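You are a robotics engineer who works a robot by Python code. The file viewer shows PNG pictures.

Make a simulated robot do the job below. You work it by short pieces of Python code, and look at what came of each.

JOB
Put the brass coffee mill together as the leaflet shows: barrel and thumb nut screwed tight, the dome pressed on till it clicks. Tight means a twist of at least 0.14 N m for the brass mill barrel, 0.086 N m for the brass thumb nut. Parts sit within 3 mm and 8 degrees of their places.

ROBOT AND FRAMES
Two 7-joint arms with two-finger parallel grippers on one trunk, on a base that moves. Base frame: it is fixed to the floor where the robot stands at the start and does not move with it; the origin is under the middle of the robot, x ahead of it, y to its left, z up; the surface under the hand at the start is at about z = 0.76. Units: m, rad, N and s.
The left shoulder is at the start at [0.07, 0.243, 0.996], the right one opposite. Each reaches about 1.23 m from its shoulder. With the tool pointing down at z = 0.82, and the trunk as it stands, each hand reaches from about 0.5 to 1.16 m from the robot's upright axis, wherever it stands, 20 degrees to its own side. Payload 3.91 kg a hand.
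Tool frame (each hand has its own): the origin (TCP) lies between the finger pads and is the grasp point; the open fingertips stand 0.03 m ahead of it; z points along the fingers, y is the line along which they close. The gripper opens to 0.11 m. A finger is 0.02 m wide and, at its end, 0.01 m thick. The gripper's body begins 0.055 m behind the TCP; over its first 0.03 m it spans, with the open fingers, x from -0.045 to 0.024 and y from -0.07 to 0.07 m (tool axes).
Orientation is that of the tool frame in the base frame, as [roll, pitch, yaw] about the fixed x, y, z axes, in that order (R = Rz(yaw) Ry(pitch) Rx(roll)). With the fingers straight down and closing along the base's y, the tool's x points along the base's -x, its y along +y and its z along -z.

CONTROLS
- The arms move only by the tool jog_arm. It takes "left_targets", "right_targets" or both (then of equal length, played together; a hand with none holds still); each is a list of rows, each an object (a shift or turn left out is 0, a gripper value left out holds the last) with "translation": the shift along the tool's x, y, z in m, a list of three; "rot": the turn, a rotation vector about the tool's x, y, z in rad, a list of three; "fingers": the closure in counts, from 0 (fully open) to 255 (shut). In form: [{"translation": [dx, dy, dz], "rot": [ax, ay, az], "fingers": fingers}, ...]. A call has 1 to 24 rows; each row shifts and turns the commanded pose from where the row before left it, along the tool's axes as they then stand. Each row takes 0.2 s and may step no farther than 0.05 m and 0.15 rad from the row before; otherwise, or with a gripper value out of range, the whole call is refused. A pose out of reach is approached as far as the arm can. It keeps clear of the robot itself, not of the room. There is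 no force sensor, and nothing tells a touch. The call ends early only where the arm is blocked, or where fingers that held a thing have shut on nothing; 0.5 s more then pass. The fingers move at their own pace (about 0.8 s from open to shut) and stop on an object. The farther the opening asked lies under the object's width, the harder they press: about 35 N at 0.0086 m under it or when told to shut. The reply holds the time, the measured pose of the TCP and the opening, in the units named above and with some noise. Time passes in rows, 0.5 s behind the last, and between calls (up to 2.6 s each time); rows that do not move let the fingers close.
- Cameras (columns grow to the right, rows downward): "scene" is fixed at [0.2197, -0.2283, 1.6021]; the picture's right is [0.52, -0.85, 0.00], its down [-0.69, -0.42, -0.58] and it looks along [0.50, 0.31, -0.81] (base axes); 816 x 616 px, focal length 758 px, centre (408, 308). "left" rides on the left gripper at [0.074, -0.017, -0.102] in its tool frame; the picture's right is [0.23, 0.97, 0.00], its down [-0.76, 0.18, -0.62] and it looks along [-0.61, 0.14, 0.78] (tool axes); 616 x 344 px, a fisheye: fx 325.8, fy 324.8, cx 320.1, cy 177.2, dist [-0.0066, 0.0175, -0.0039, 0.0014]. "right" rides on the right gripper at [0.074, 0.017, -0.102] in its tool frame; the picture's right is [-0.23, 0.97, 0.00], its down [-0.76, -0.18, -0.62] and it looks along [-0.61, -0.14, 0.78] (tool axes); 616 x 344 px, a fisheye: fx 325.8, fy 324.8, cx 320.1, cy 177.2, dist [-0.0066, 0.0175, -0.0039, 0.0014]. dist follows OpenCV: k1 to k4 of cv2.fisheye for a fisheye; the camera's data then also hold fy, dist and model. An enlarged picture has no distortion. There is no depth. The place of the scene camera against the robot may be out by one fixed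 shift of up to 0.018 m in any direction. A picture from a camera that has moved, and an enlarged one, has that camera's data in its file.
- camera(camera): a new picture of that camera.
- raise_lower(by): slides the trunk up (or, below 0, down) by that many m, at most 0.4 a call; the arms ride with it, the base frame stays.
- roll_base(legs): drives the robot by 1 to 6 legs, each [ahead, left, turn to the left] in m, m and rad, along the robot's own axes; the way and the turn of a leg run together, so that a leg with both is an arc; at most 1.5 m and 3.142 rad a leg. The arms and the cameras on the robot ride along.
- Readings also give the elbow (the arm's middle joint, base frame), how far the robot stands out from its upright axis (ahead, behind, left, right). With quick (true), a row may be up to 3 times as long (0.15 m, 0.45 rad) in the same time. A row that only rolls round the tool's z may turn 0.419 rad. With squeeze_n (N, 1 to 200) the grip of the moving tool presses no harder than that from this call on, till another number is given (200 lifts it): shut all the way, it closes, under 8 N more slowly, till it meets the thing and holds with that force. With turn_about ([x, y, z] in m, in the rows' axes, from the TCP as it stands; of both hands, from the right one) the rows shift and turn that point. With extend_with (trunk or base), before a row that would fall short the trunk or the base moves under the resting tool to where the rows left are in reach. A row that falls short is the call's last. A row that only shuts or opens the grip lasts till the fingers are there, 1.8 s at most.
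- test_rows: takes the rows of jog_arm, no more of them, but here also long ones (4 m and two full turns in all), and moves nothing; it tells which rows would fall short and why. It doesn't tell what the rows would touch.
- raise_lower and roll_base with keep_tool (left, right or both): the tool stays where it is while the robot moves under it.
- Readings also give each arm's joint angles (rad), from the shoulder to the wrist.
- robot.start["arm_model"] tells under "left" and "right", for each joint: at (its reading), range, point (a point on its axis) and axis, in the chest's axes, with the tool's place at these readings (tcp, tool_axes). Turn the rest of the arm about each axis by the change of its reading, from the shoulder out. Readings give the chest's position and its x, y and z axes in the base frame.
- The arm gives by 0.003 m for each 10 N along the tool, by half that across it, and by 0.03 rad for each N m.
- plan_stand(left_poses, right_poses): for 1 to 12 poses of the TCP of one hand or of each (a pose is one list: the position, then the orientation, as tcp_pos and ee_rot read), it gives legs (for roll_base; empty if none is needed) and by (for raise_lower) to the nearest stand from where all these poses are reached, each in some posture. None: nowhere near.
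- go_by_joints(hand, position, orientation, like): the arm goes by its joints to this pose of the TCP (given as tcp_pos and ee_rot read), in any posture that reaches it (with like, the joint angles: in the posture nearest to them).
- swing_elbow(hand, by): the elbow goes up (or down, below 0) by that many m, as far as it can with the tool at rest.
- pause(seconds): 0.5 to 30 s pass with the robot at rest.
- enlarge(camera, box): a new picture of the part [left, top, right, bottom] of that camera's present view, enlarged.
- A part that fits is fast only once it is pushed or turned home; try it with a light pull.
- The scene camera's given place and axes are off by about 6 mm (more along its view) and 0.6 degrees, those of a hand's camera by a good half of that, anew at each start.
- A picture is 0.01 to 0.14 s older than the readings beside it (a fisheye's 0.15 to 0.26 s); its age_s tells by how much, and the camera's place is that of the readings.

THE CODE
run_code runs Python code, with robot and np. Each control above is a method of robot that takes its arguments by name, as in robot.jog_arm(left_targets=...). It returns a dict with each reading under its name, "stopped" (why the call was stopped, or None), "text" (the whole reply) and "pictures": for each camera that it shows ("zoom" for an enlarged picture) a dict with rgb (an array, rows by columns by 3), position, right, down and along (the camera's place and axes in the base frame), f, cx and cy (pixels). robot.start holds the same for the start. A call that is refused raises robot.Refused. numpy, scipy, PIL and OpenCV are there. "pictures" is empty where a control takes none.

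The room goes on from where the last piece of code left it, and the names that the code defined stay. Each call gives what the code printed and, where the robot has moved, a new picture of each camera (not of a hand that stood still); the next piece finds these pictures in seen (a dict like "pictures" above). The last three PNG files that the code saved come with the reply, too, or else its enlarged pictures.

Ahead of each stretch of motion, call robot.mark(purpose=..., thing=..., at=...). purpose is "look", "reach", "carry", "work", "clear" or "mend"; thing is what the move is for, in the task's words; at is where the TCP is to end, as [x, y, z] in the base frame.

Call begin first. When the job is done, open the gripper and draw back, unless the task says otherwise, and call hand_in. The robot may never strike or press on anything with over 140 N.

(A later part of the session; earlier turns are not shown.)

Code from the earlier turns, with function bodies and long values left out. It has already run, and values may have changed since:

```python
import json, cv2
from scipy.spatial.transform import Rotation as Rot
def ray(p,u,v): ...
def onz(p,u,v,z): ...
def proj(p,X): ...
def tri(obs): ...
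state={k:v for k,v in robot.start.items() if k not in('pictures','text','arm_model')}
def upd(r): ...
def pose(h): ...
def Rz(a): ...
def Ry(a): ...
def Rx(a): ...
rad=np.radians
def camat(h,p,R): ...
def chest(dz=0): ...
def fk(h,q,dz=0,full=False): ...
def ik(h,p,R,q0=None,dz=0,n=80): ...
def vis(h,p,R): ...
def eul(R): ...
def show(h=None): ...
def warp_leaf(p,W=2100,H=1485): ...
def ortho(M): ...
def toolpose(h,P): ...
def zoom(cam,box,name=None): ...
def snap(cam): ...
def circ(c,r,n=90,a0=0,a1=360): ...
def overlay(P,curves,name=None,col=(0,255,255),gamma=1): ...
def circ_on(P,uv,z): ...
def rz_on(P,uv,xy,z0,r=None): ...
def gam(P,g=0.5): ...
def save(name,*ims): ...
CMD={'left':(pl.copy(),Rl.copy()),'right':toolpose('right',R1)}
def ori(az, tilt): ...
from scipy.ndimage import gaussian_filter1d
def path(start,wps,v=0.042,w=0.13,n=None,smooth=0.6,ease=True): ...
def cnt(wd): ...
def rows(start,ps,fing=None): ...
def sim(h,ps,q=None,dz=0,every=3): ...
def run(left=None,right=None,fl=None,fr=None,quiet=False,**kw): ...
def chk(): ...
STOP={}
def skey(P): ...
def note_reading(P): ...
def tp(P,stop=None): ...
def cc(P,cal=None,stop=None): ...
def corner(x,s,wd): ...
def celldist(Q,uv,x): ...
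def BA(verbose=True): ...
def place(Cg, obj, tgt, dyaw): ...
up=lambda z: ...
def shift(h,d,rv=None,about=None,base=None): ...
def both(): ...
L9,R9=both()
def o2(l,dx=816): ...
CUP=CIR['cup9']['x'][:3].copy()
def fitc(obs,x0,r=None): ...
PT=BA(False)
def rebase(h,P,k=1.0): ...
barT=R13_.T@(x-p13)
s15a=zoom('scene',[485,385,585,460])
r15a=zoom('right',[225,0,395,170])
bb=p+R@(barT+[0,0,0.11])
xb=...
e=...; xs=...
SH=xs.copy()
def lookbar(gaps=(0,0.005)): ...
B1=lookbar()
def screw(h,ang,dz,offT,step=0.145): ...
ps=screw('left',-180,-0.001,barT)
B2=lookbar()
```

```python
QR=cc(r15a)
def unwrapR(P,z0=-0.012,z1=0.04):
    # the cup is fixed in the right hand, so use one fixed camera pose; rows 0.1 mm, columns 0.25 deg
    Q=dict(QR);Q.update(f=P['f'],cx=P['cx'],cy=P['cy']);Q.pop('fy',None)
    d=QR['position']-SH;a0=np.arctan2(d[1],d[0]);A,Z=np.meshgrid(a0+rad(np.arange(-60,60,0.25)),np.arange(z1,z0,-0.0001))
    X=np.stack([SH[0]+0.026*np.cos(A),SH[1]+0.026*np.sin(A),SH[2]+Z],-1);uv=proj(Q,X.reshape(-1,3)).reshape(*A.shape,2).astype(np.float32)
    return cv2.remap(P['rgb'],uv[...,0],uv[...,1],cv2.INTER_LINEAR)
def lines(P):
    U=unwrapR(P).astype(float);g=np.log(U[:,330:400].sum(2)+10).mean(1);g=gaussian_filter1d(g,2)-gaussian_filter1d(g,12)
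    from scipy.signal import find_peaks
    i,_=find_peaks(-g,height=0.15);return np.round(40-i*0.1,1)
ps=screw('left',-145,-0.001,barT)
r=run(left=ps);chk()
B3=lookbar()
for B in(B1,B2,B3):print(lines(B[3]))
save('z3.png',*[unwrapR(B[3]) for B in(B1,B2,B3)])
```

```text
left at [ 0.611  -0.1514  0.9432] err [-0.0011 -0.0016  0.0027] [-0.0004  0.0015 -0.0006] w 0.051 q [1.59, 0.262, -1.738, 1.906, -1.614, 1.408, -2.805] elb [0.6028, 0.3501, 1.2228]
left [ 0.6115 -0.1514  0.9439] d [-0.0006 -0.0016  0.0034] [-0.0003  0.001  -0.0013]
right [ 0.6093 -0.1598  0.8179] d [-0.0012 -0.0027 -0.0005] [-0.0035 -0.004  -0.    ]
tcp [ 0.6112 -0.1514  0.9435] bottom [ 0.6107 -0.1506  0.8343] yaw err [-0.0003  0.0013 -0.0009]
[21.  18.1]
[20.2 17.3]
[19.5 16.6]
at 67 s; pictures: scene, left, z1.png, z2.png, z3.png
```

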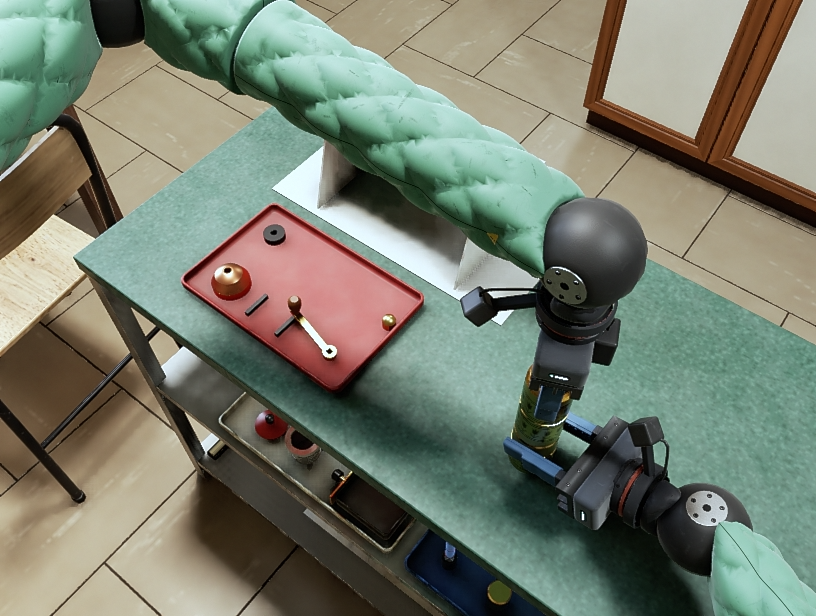

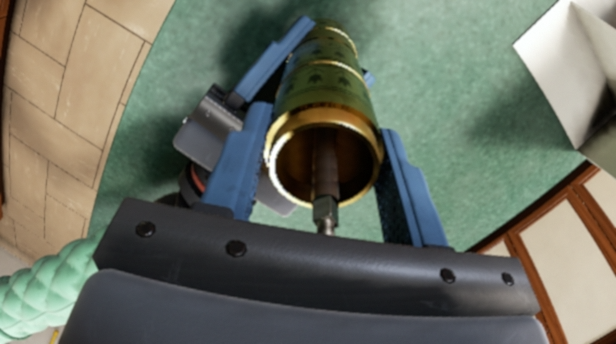

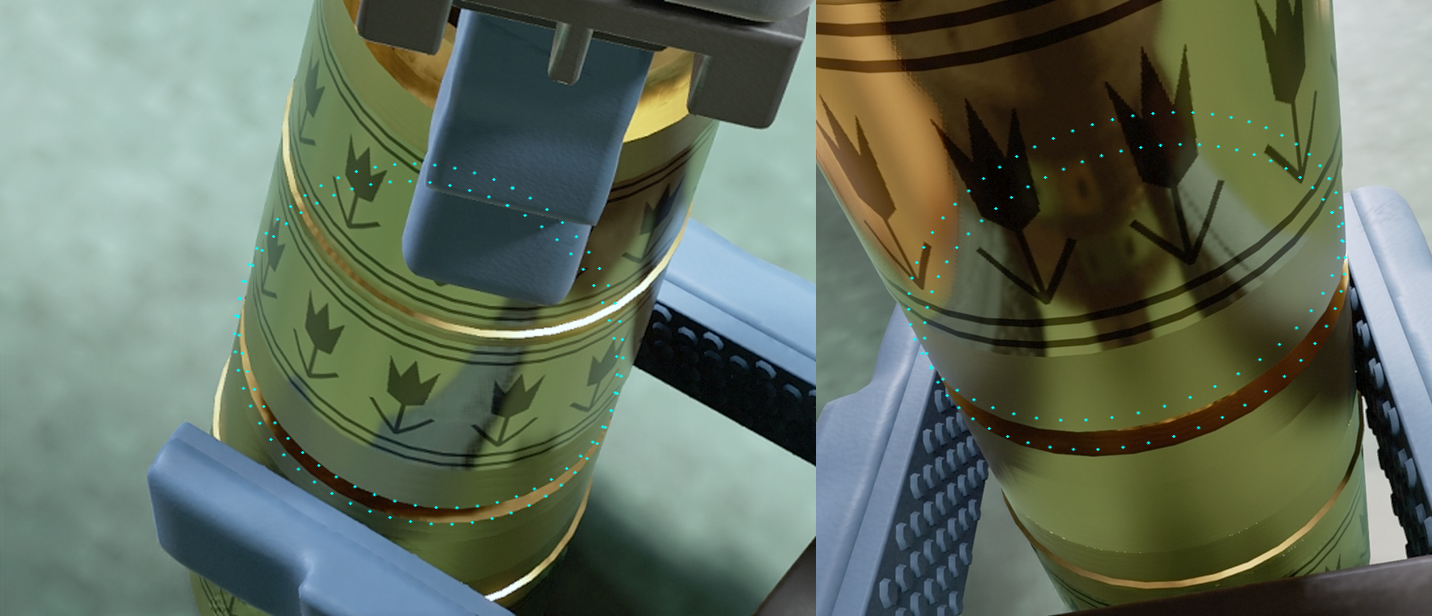

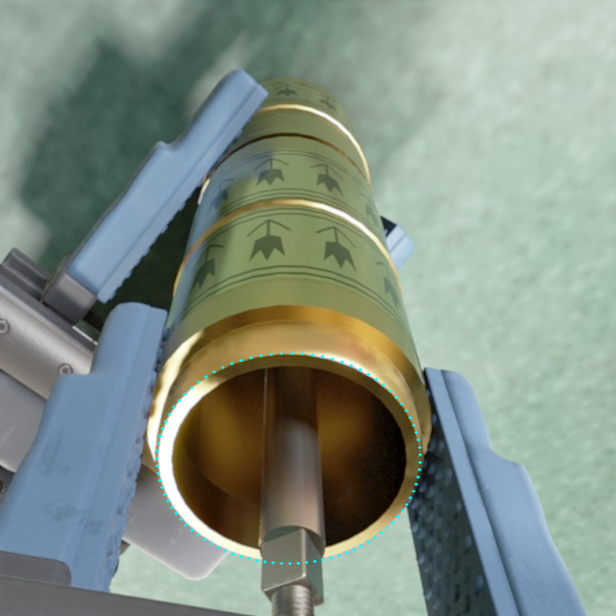

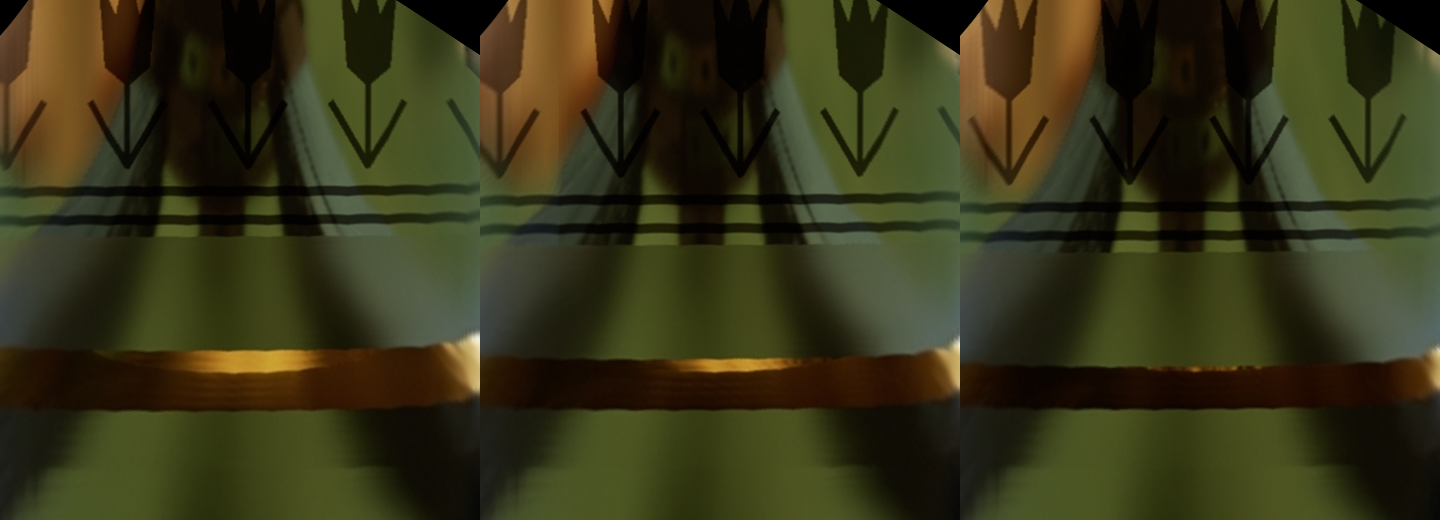

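```python
def roll(start,ang,step=0.4,dz=0):
    # pure rolls about the tool's z (ang>0: clockwise from above for a hand pointing down); small first/last rows carry the shift
    A=abs(rad(ang));s=np.sign(ang)
    if A<=0.3: st=[A/2,A/2]
    else:
        n=int(np.ceil((A-0.28)/step));st=[0.14]+[(A-0.28)/n]*n+[0.14]
    p,R=start;out=[]
    for i,a in enumerate(st):
        R=R@Rz(s*a)
        if i==0:p=p+up(dz*0.7)
        if i==len(st)-1:p=p+up(dz*0.3)
        out.append((p,R))
    return out
p,R=CMD['left'];a=p+R@barT
c=(np.array([a[0],a[1]-0.0006,p[2]+0.0018]),R)
ps=[(p+up(0.001),R),c]+roll(c,-325)
n0=len(ps);ps+=[ps[-1]]*2
robot.mark(purpose='work',thing='brass mill barrel',at=c[0].tolist())
r=run(left=ps,fl={0:cnt(0.066),n0:255},squeeze_n=10);chk()
lg=zoom('left',[230,0,430,230])
ps=roll(CMD['left'],325,0.3,-0.0018)
r=run(left=ps);chk()
B4=lookbar()
print(lines(B4[3]));save('z2.png',lg['rgb'],B4[4]['rgb'])
save('z3.png',*[unwrapR(B[3]) for B in(B3,B4)])
```

```text
left at [ 0.6121 -0.1519  0.9433] err [ 0.0004 -0.0023  0.001 ] [-0.0029  0.0038  0.0023] w 0.0517 q [1.466, 0.274, -1.609, 1.906, -1.693, 1.536, 2.861] elb [0.5996, 0.3533, 1.1583]
left [ 0.6123 -0.1518  0.9438] d [ 0.0007 -0.0022  0.0015] [0.     0.0028 0.002 ]
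right [ 0.6102 -0.1594  0.8181] d [-0.0004 -0.0022 -0.0003] [-0.0019  0.0027  0.001 ]
left at [ 0.6115 -0.1516  0.9425] err [-0.0002 -0.002   0.002 ] [-0.0063  0.0041 -0.0006] w 0.0517 q [1.59, 0.262, -1.74, 1.904, -1.613, 1.403, -2.806] elb [0.6023, 0.3446, 1.2202]
left [ 0.6133 -0.1515  0.9411] d [ 0.0016 -0.0019  0.0006] [-0.0017  0.0042 -0.0012]
right [ 0.61   -0.1594  0.818 ] d [-0.0006 -0.0022 -0.0004] [-0.003   0.0012  0.0002]
tcp [ 0.6124 -0.1515  0.9418] bottom [ 0.6115 -0.1512  0.8326] yaw err [-0.004   0.0042 -0.0009]
[17.9 15.   1.5 -0.1]
at 78 s; pictures: scene, z1.png, z2.png, z3.png
```

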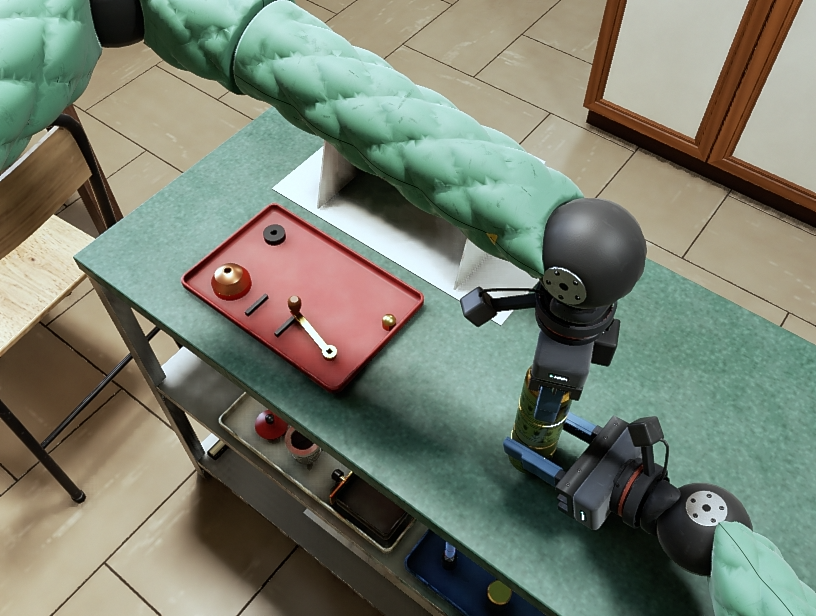

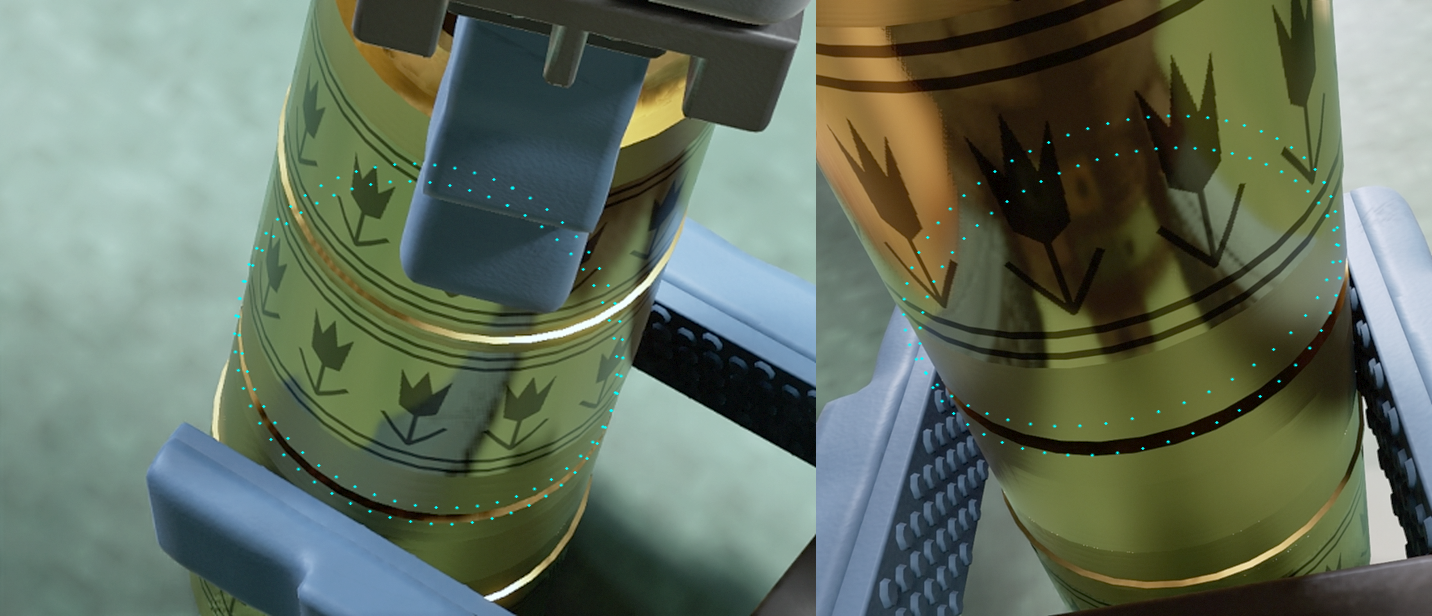

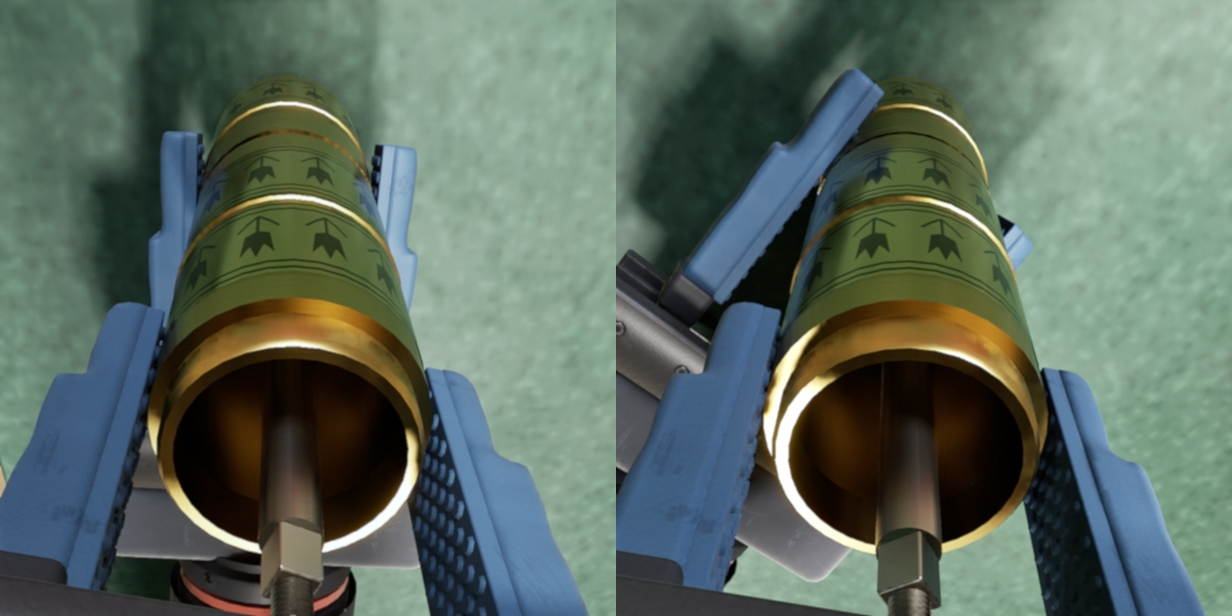

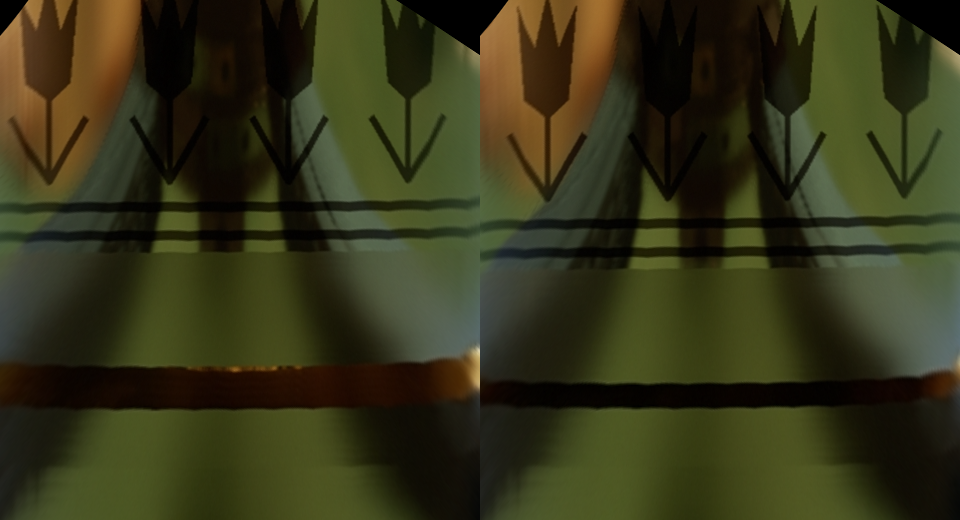

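```python
def regrip(back,d=(0,0,0),wd=0.066,sq=10):
    p,R=CMD['left'];c=(p+np.array(d),R)
    ps=[(p,R)]+([c] if np.any(d) else [])+roll(c,-back);n0=len(ps);ps+=[ps[-1]]
    return run(left=ps,fl={0:cnt(wd),n0:255},squeeze_n=sq)
regrip(325,(-0.0004,0.0009,0));chk()
lg=zoom('left',[230,0,430,230])
r=run(left=roll(CMD['left'],325,0.3,-0.0017));chk()
B5=lookbar()
print(lines(B5[3]));save('z2.png',lg['rgb'],B5[4]['rgb'])
save('z3.png',*[unwrapR(B[3]) for B in(B4,B5)])
```

```text
left at [ 0.6109 -0.1501  0.9421] err [-0.0004 -0.0014  0.0016] [-0.0007  0.0041  0.0013] w 0.0512 q [1.47, 0.276, -1.616, 1.908, -1.693, 1.531, 2.859] elb [0.5971, 0.3564, 1.1631]
left [ 0.6116 -0.1505  0.9427] d [ 0.0004 -0.0019  0.0022] [-0.0005  0.002   0.0023]
right [ 0.61   -0.1594  0.818 ] d [-0.0005 -0.0023 -0.0004] [-0.0023  0.0011  0.001 ]
left at [ 0.6123 -0.15    0.9403] err [ 0.001  -0.0013  0.0015] [-0.0044  0.0046  0.0074] w 0.0512 q [1.59, 0.264, -1.744, 1.906, -1.613, 1.4, -2.8] elb [0.6006, 0.3482, 1.2213]
left [ 0.6121 -0.151   0.9393] d [ 0.0008 -0.0023  0.0005] [-0.0003  0.0084  0.0036]
right [ 0.61   -0.1595  0.818 ] d [-0.0006 -0.0024 -0.0004] [-0.0013  0.0016  0.    ]
tcp [ 0.6122 -0.1505  0.9398] bottom [ 0.6111 -0.1499  0.8306] yaw err [-0.0023  0.0065  0.0055]
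[16.1 13.3 -0.1]
at 88 s; pictures: scene, z1.png, z2.png, z3.png
```

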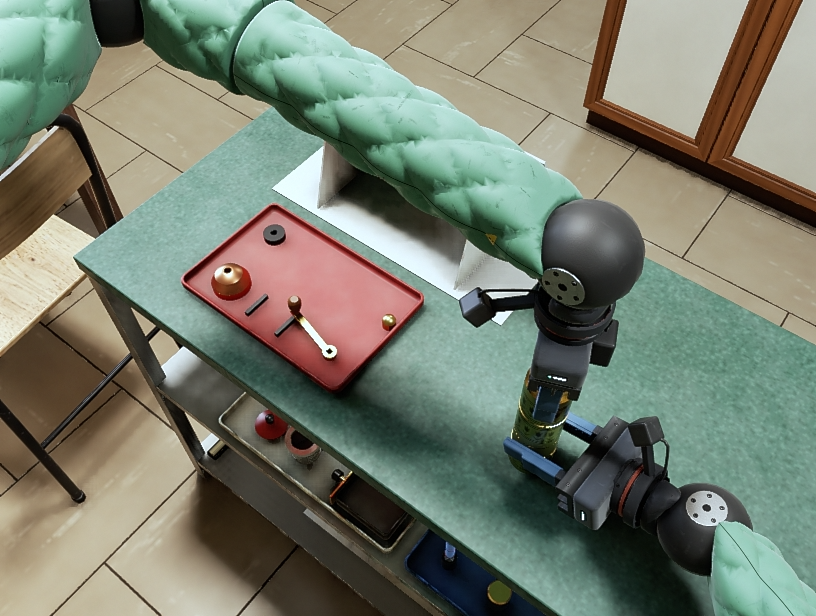

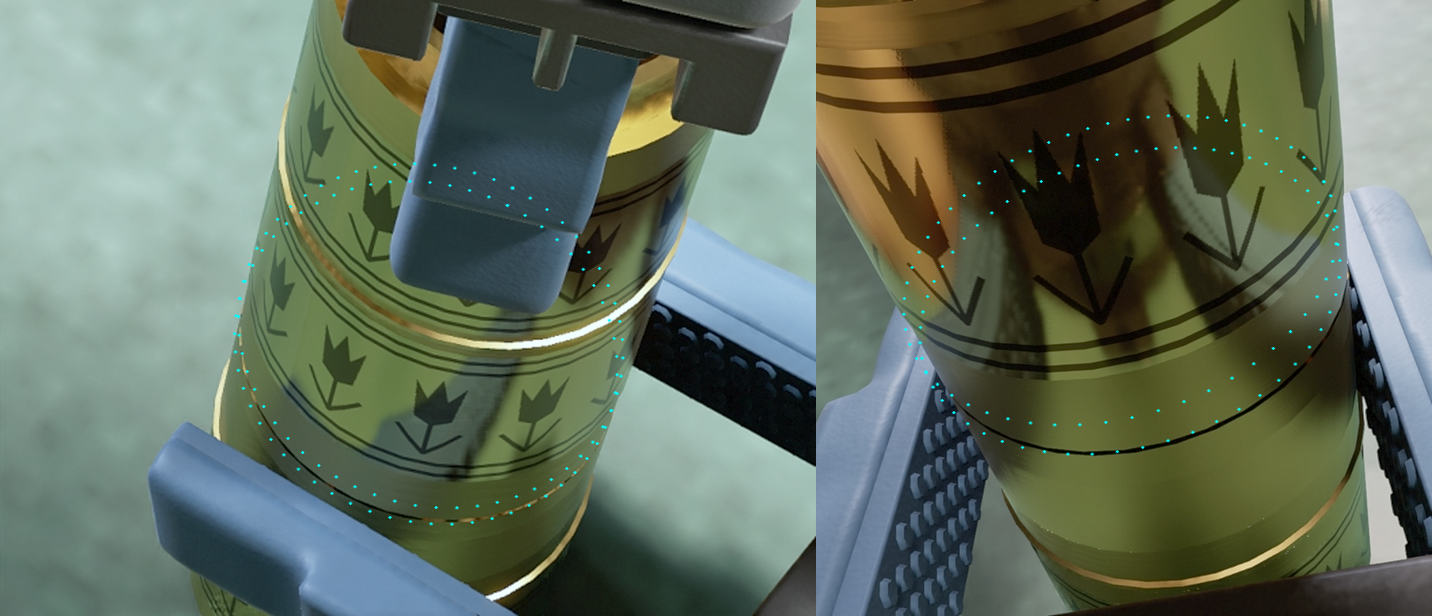

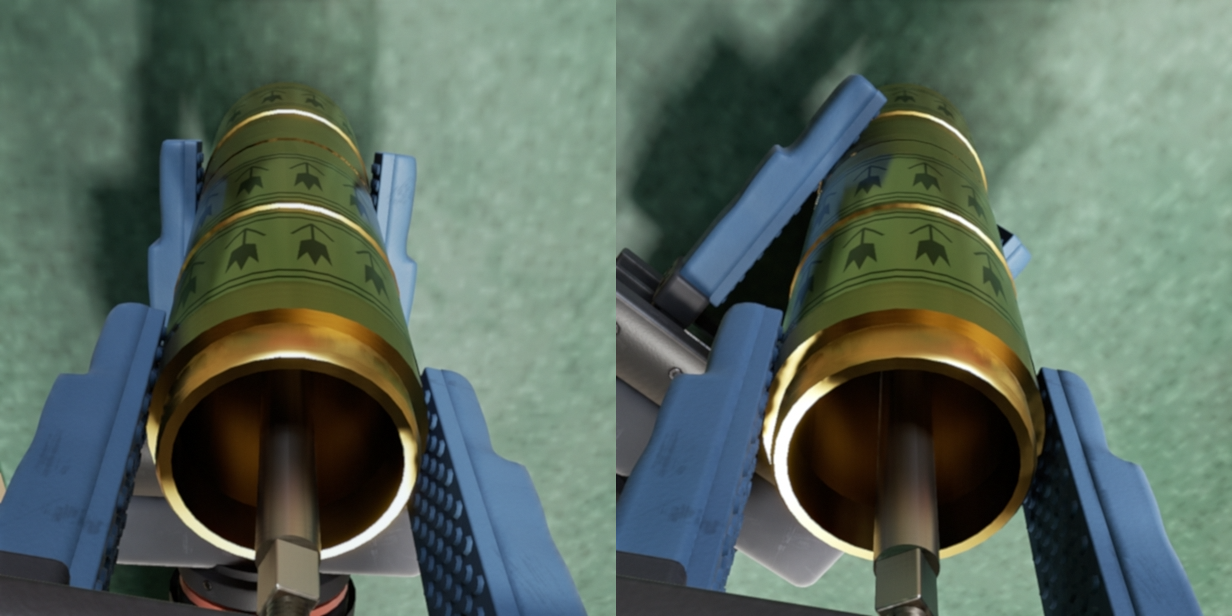

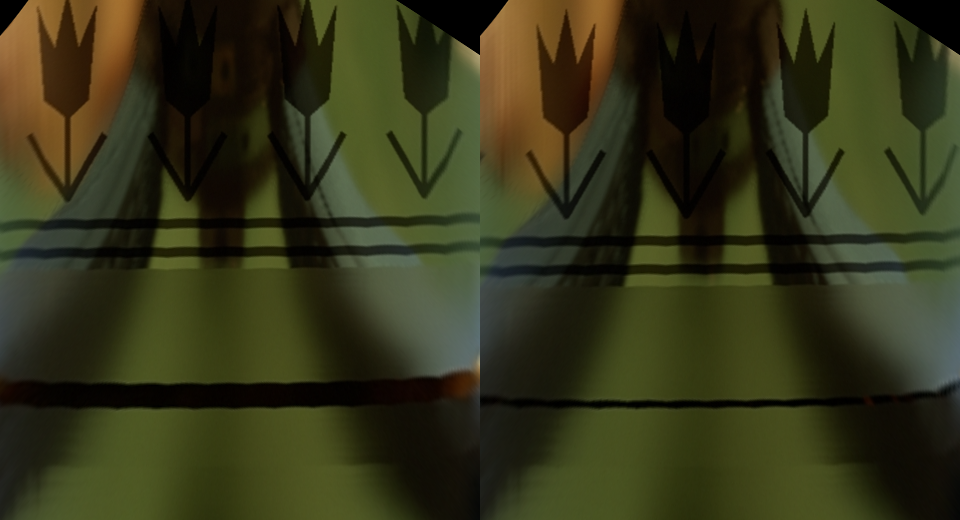

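```python
regrip(250,(0,0,0));chk()
lg=zoom('left',[230,0,430,230])
ps=roll(CMD['left'],90,0.3,-0.0007);ps+=roll(ps[-1],60,0.14,-0.0002)
r=run(left=ps);chk()
B6=lookbar()
print(lines(B6[3]));save('z2.png',lg['rgb'],B6[4]['rgb'])
save('z3.png',*[unwrapR(B[3]) for B in(B5,B6)])
```

```text
left at [ 0.6121 -0.15    0.9408] err [ 0.0008 -0.0013  0.002 ] [-0.0042  0.0054  0.0073] w 0.051 q [1.506, 0.274, -1.66, 1.906, -1.669, 1.484, 1.559] elb [0.6001, 0.3546, 1.1797]
left [ 0.6119 -0.1491  0.9402] d [ 0.0006 -0.0005  0.0014] [-0.0041  0.0068  0.007 ]
right [ 0.6099 -0.1595  0.818 ] d [-0.0006 -0.0023 -0.0004] [-0.0018  0.0011  0.001 ]
left at [ 0.6106 -0.1504  0.9394] err [-0.0007 -0.0017  0.0015] [0.0006 0.0025 0.0103] w 0.0513 q [1.571, 0.265, -1.724, 1.906, -1.628, 1.424, -1.051] elb [0.6006, 0.3481, 1.2083]
left [ 0.6113 -0.1497  0.9401] d [-0.     -0.001   0.0022] [0.0009 0.0058 0.0087]
right [ 0.609  -0.1594  0.8178] d [-0.0016 -0.0022 -0.0006] [-0.0021  0.0015 -0.0056]
tcp [ 0.6109 -0.1501  0.9397] bottom [ 0.6097 -0.1505  0.8305] yaw err [0.0007 0.0041 0.0095]
[15.8 13.  -0.1]
at 96 s; pictures: scene, left, z1.png, z2.png, z3.png
```

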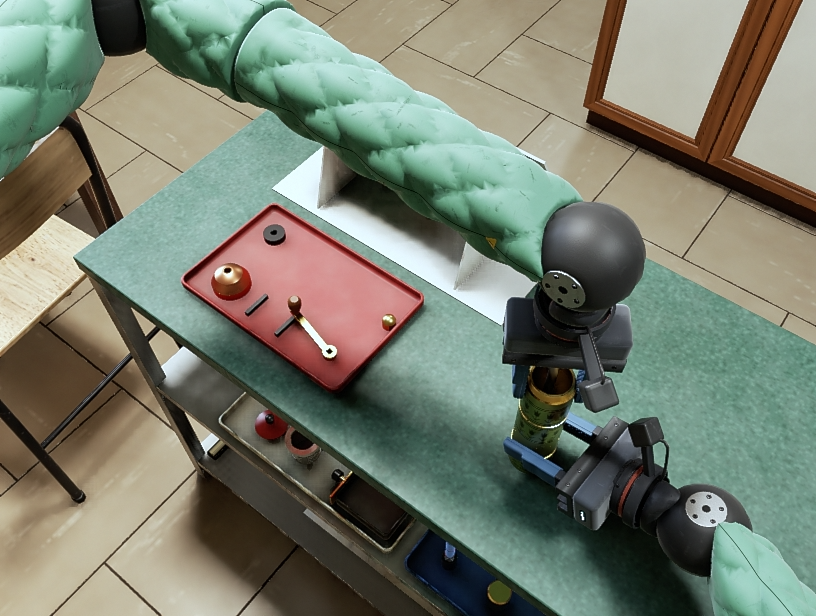

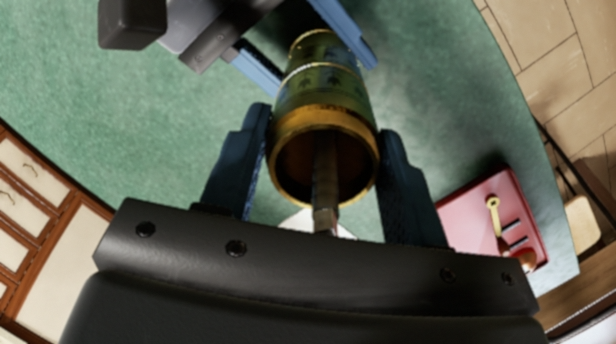

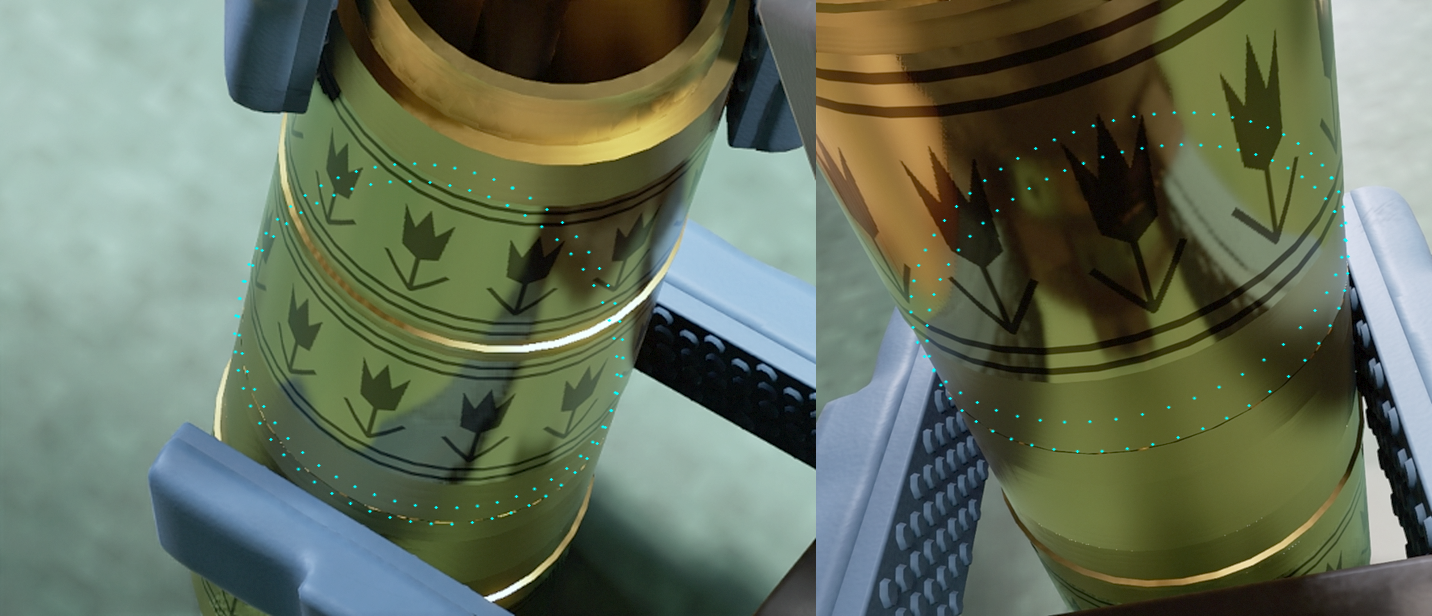

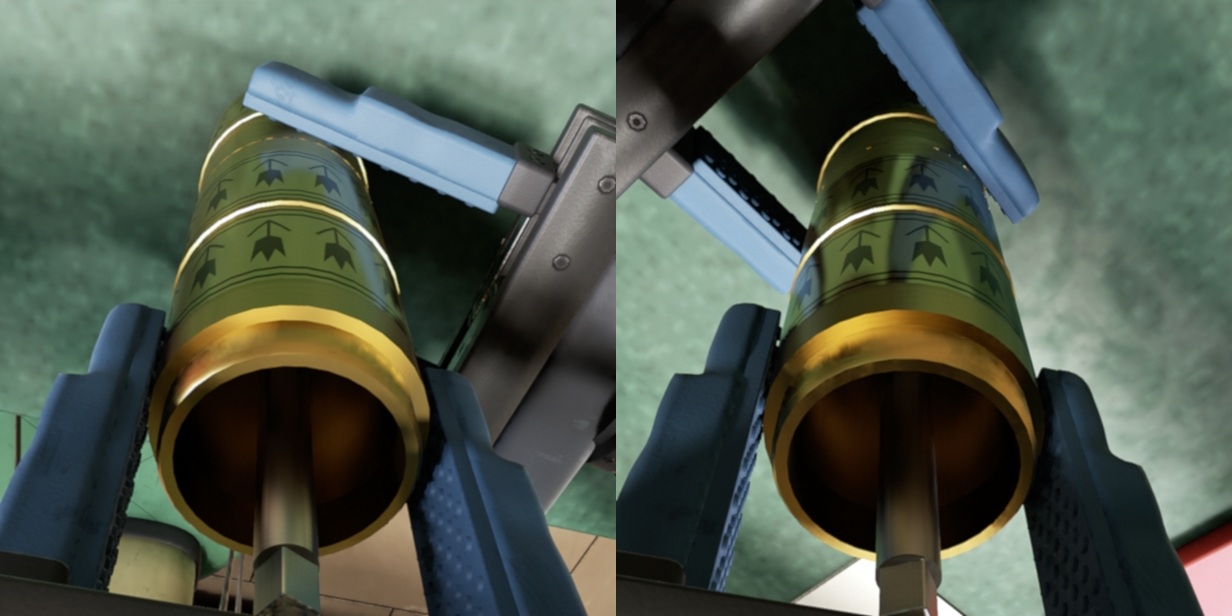

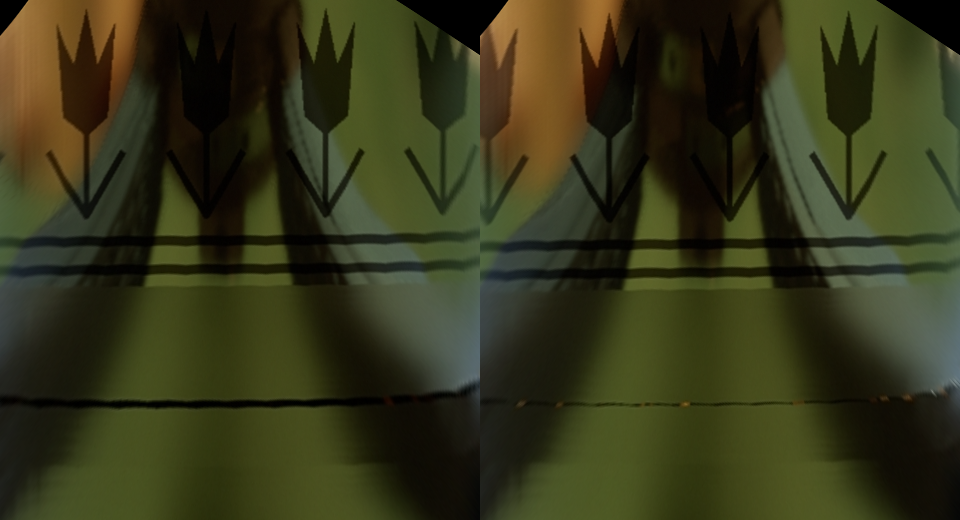

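```python
cupA=zoom('scene',[495,430,565,482])
r=run(left=[CMD['left']]+roll(CMD['left'],30,0.14,0),squeeze_n=15);chk();print(state['right_ee_rot'],state['right_joint angles'])
B7=lookbar();cupB=zoom('scene',[495,430,565,482])
print(lines(B7[3]));save('z2.png',gam(cupA),gam(cupB))
save('z3.png',*[unwrapR(B[3]) for B in(B6,B7)])
```

```text
left at [ 0.611  -0.1501  0.9393] err [-0.0003 -0.0014  0.0014] [-0.0045  0.0014  0.0187] w 0.0514 q [1.574, 0.265, -1.728, 1.909, -1.63, 1.417, -1.56] elb [0.6017, 0.3493, 1.2103]
left [ 0.6111 -0.1503  0.9391] d [-0.0002 -0.0016  0.0012] [-0.0015  0.0031  0.0183]
right [ 0.609  -0.1592  0.8178] d [-0.0015 -0.002  -0.0006] [-0.004  -0.001  -0.0111]
[-3.141, -1.321, 1.382] [0.628, 1.084, -1.159, 2.032, 2.428, -0.452, 1.599]
tcp [ 0.611  -0.1502  0.9392] bottom [ 0.6099 -0.1506  0.83  ] yaw err [-0.003   0.0022  0.0185]
[16.  13.1  0. ]
at 98 s; pictures: scene, left, z1.png, z2.png, z3.png
```

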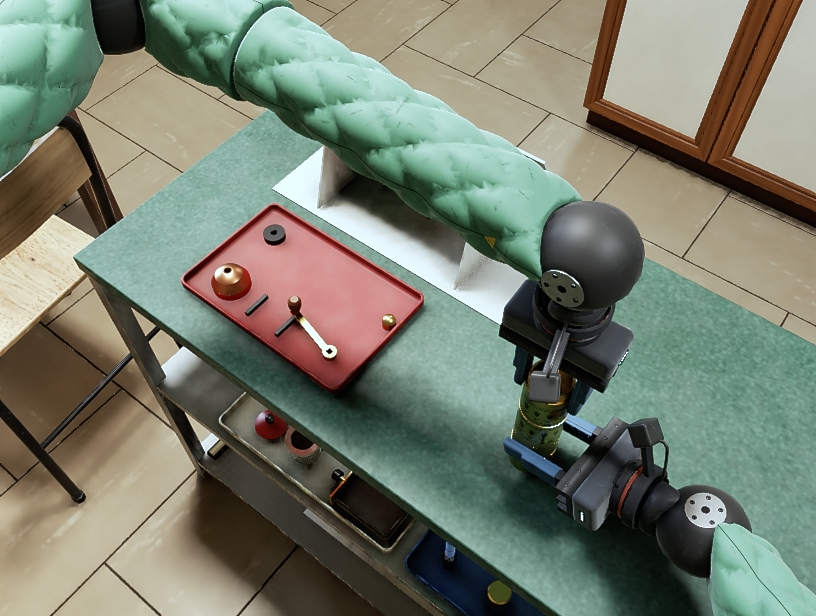

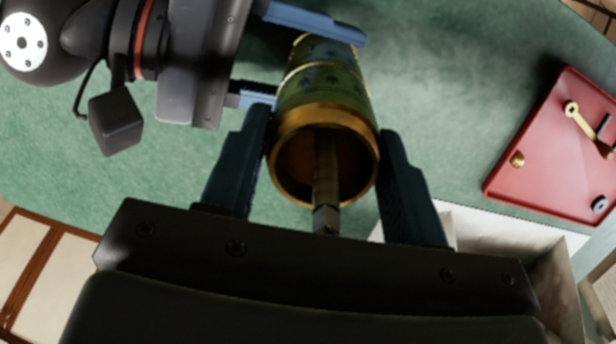

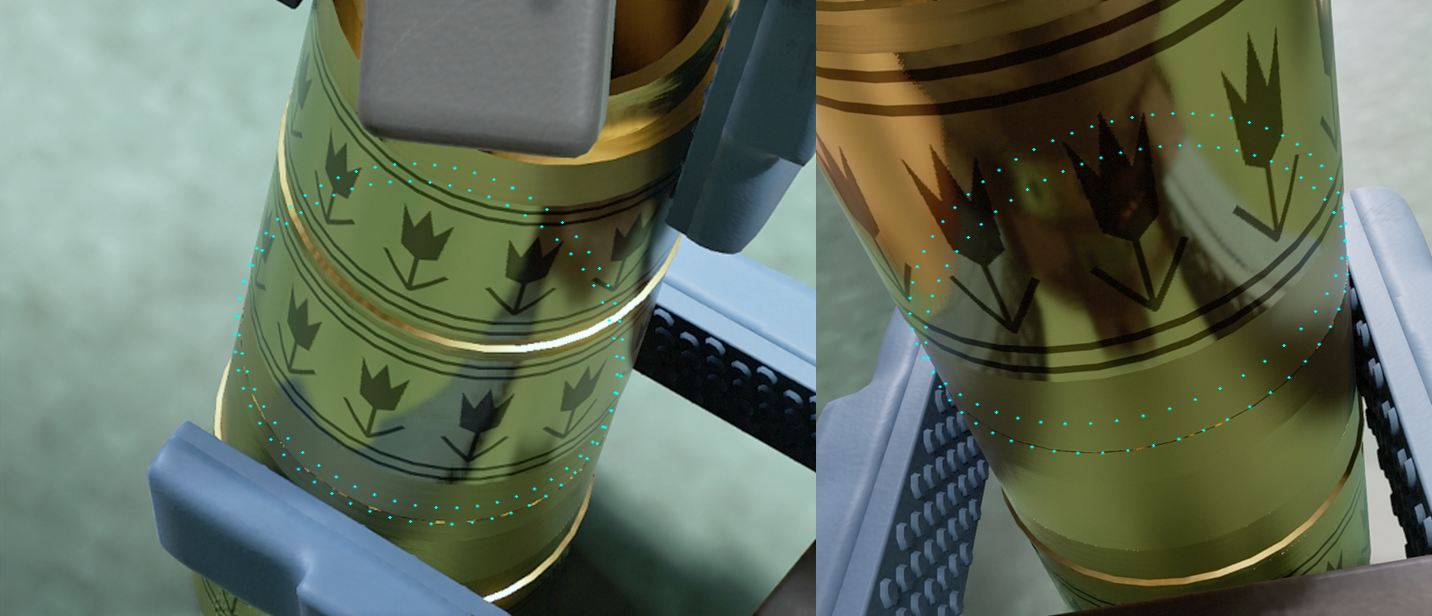

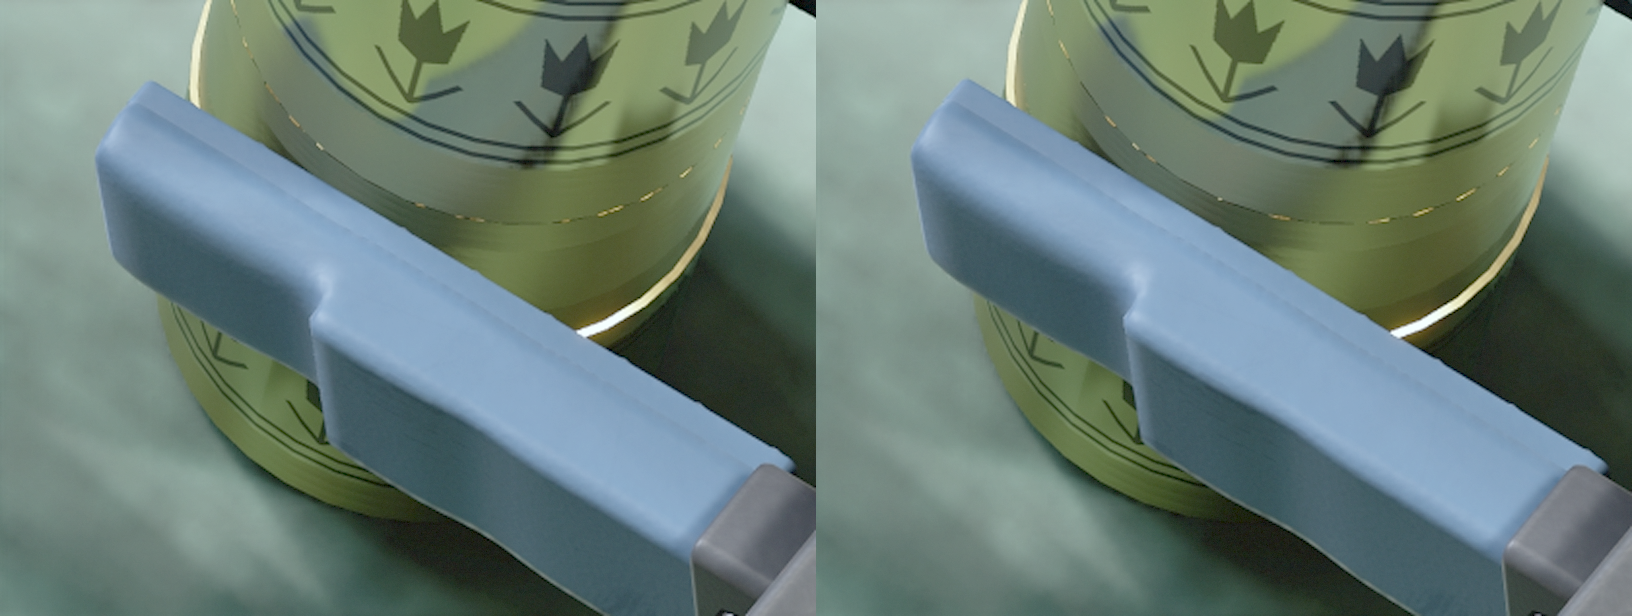

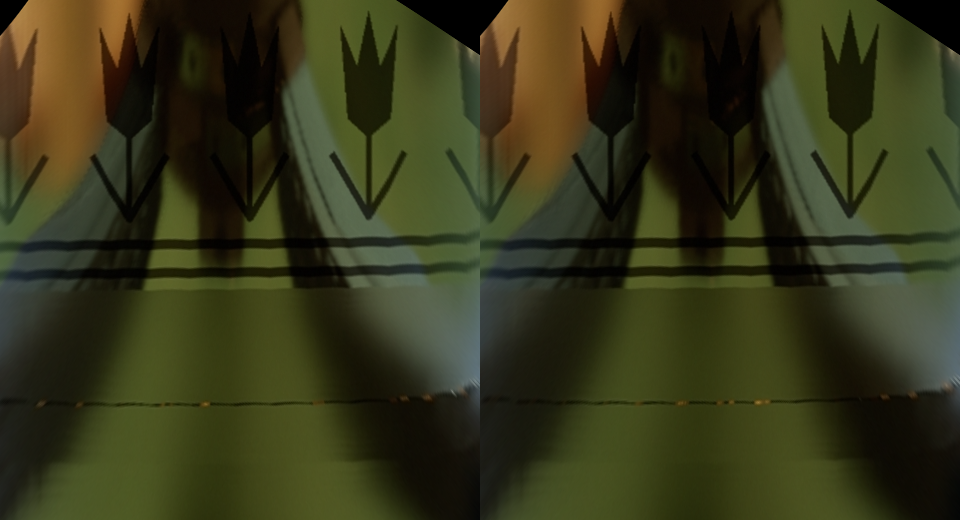

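```python
DOME=PT['dome'].copy();print(DOME)
p,R=CMD['left']
robot.mark(purpose='clear',thing='brass mill barrel',at=(p+up(0.1)).tolist())
r=run(left=[(p,R)],fl={0:cnt(0.067)},squeeze_n=200);chk()
Rd=ori(-186,0)
robot.mark(purpose='reach',thing='dome',at=[DOME[0],DOME[1],0.796])
ps=path(CMD['left'],[(p+up(0.115),R),(np.array([0.62,0.05,1.03]),Rd),(np.r_[DOME[:2],0.90],Rd),(np.r_[DOME[:2],0.835],Rd)])
print(np.array([p for p,R in ps]));sim('left',ps,every=6)
r=run(left=ps);chk()
L16,R16=both()
l16a=zoom('left',[230,40,430,200]);s16a=zoom('scene',[170,230,290,320]);s16b=zoom('scene',[505,338,605,413])
cv=[circ(DOME,0.0056,20),circ(DOME-up(0.021),0.0268),circ(SH+up(0.11),0.0224),circ(SH+up(0.156),0.002,12)]
save('z1.png',overlay(s16a,cv,gamma=0.7),overlay(l16a,cv,gamma=0.7));save('z2.png',overlay(s16b,cv))
```

```text
[0.6253 0.3143 0.7965]
left at [ 0.6106 -0.1501  0.9393] err [-0.0007 -0.0014  0.0014] [-0.0035  0.0013  0.0017] w 0.0664 q [1.574, 0.265, -1.728, 1.909, -1.628, 1.417, -1.578] elb [0.5996, 0.3482, 1.2107]
left [ 0.6111 -0.152   0.9378] d [-0.0002 -0.0033 -0.0001] [-0.002   0.0018  0.0009]
right [ 0.6091 -0.1601  0.8178] d [-0.0015 -0.003  -0.0006] [-0.0034 -0.0003 -0.0005]
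[[ 0.6113 -0.1487  0.9509]
 [ 0.6113 -0.1487  0.9793]
 [ 0.6113 -0.1476  1.0176]
 [ 0.6118 -0.1358  1.0438]
 [ 0.6132 -0.1038  1.0473]
 [ 0.615  -0.065   1.0433]
 [ 0.6167 -0.0259  1.0387]
 [ 0.6184  0.0132  1.034 ]
 [ 0.6198  0.0514  1.026 ]
 [ 0.6207  0.0876  1.0113]
 [ 0.6215  0.123   0.9941]
 [ 0.6222  0.1584  0.9767]
 [ 0.6229  0.1938  0.9593]
 [ 0.6236  0.2292  0.9418]
 [ 0.6243  0.2645  0.9244]
 [ 0.6249  0.2964  0.9047]
 [ 0.6252  0.3122  0.8751]
 [ 0.6253  0.3141  0.8479]
 [ 0.6253  0.3143  0.835 ]]
0 [ 0.6113 -0.1487  0.9509] [ 1.58  0.27 -1.72  1.89 -1.61  1.42 -1.6 ] 0.0001 [0.6016 0.3463 1.2159]
6 [ 0.6167 -0.0259  1.0387] [ 1.67  0.51 -1.65  2.05 -1.51  1.5  -1.71] 0.0 [0.558  0.4701 1.2628]
12 [0.6229 0.1938 0.9593] [ 1.6   0.93 -1.74  2.16 -1.64  1.43 -2.01] 0.0 [0.4246 0.6479 1.2209]
18 [0.6253 0.3143 0.835 ] [ 1.46  1.09 -1.84  2.08 -1.8   1.27 -2.22] 0.0002 [0.3477 0.7017 1.1786]
left at [0.6208 0.3121 0.834 ] err [-0.0045 -0.0022 -0.001 ] [-0.0045  0.0015  0.0021] w 0.0664 q [1.47, 1.1, -1.843, 2.11, -1.806, 1.278, -2.194] elb [0.3459, 0.7073, 1.18]
left [0.6216 0.3109 0.8346] d [-0.0037 -0.0034 -0.0004] [-0.0058  0.0037  0.0022]
right [ 0.6092 -0.1577  0.8185] d [-0.0014 -0.0005  0.0001] [-0.004  -0.0023  0.0008]
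at 103 s; pictures: scene, left, z1.png, z2.png
```

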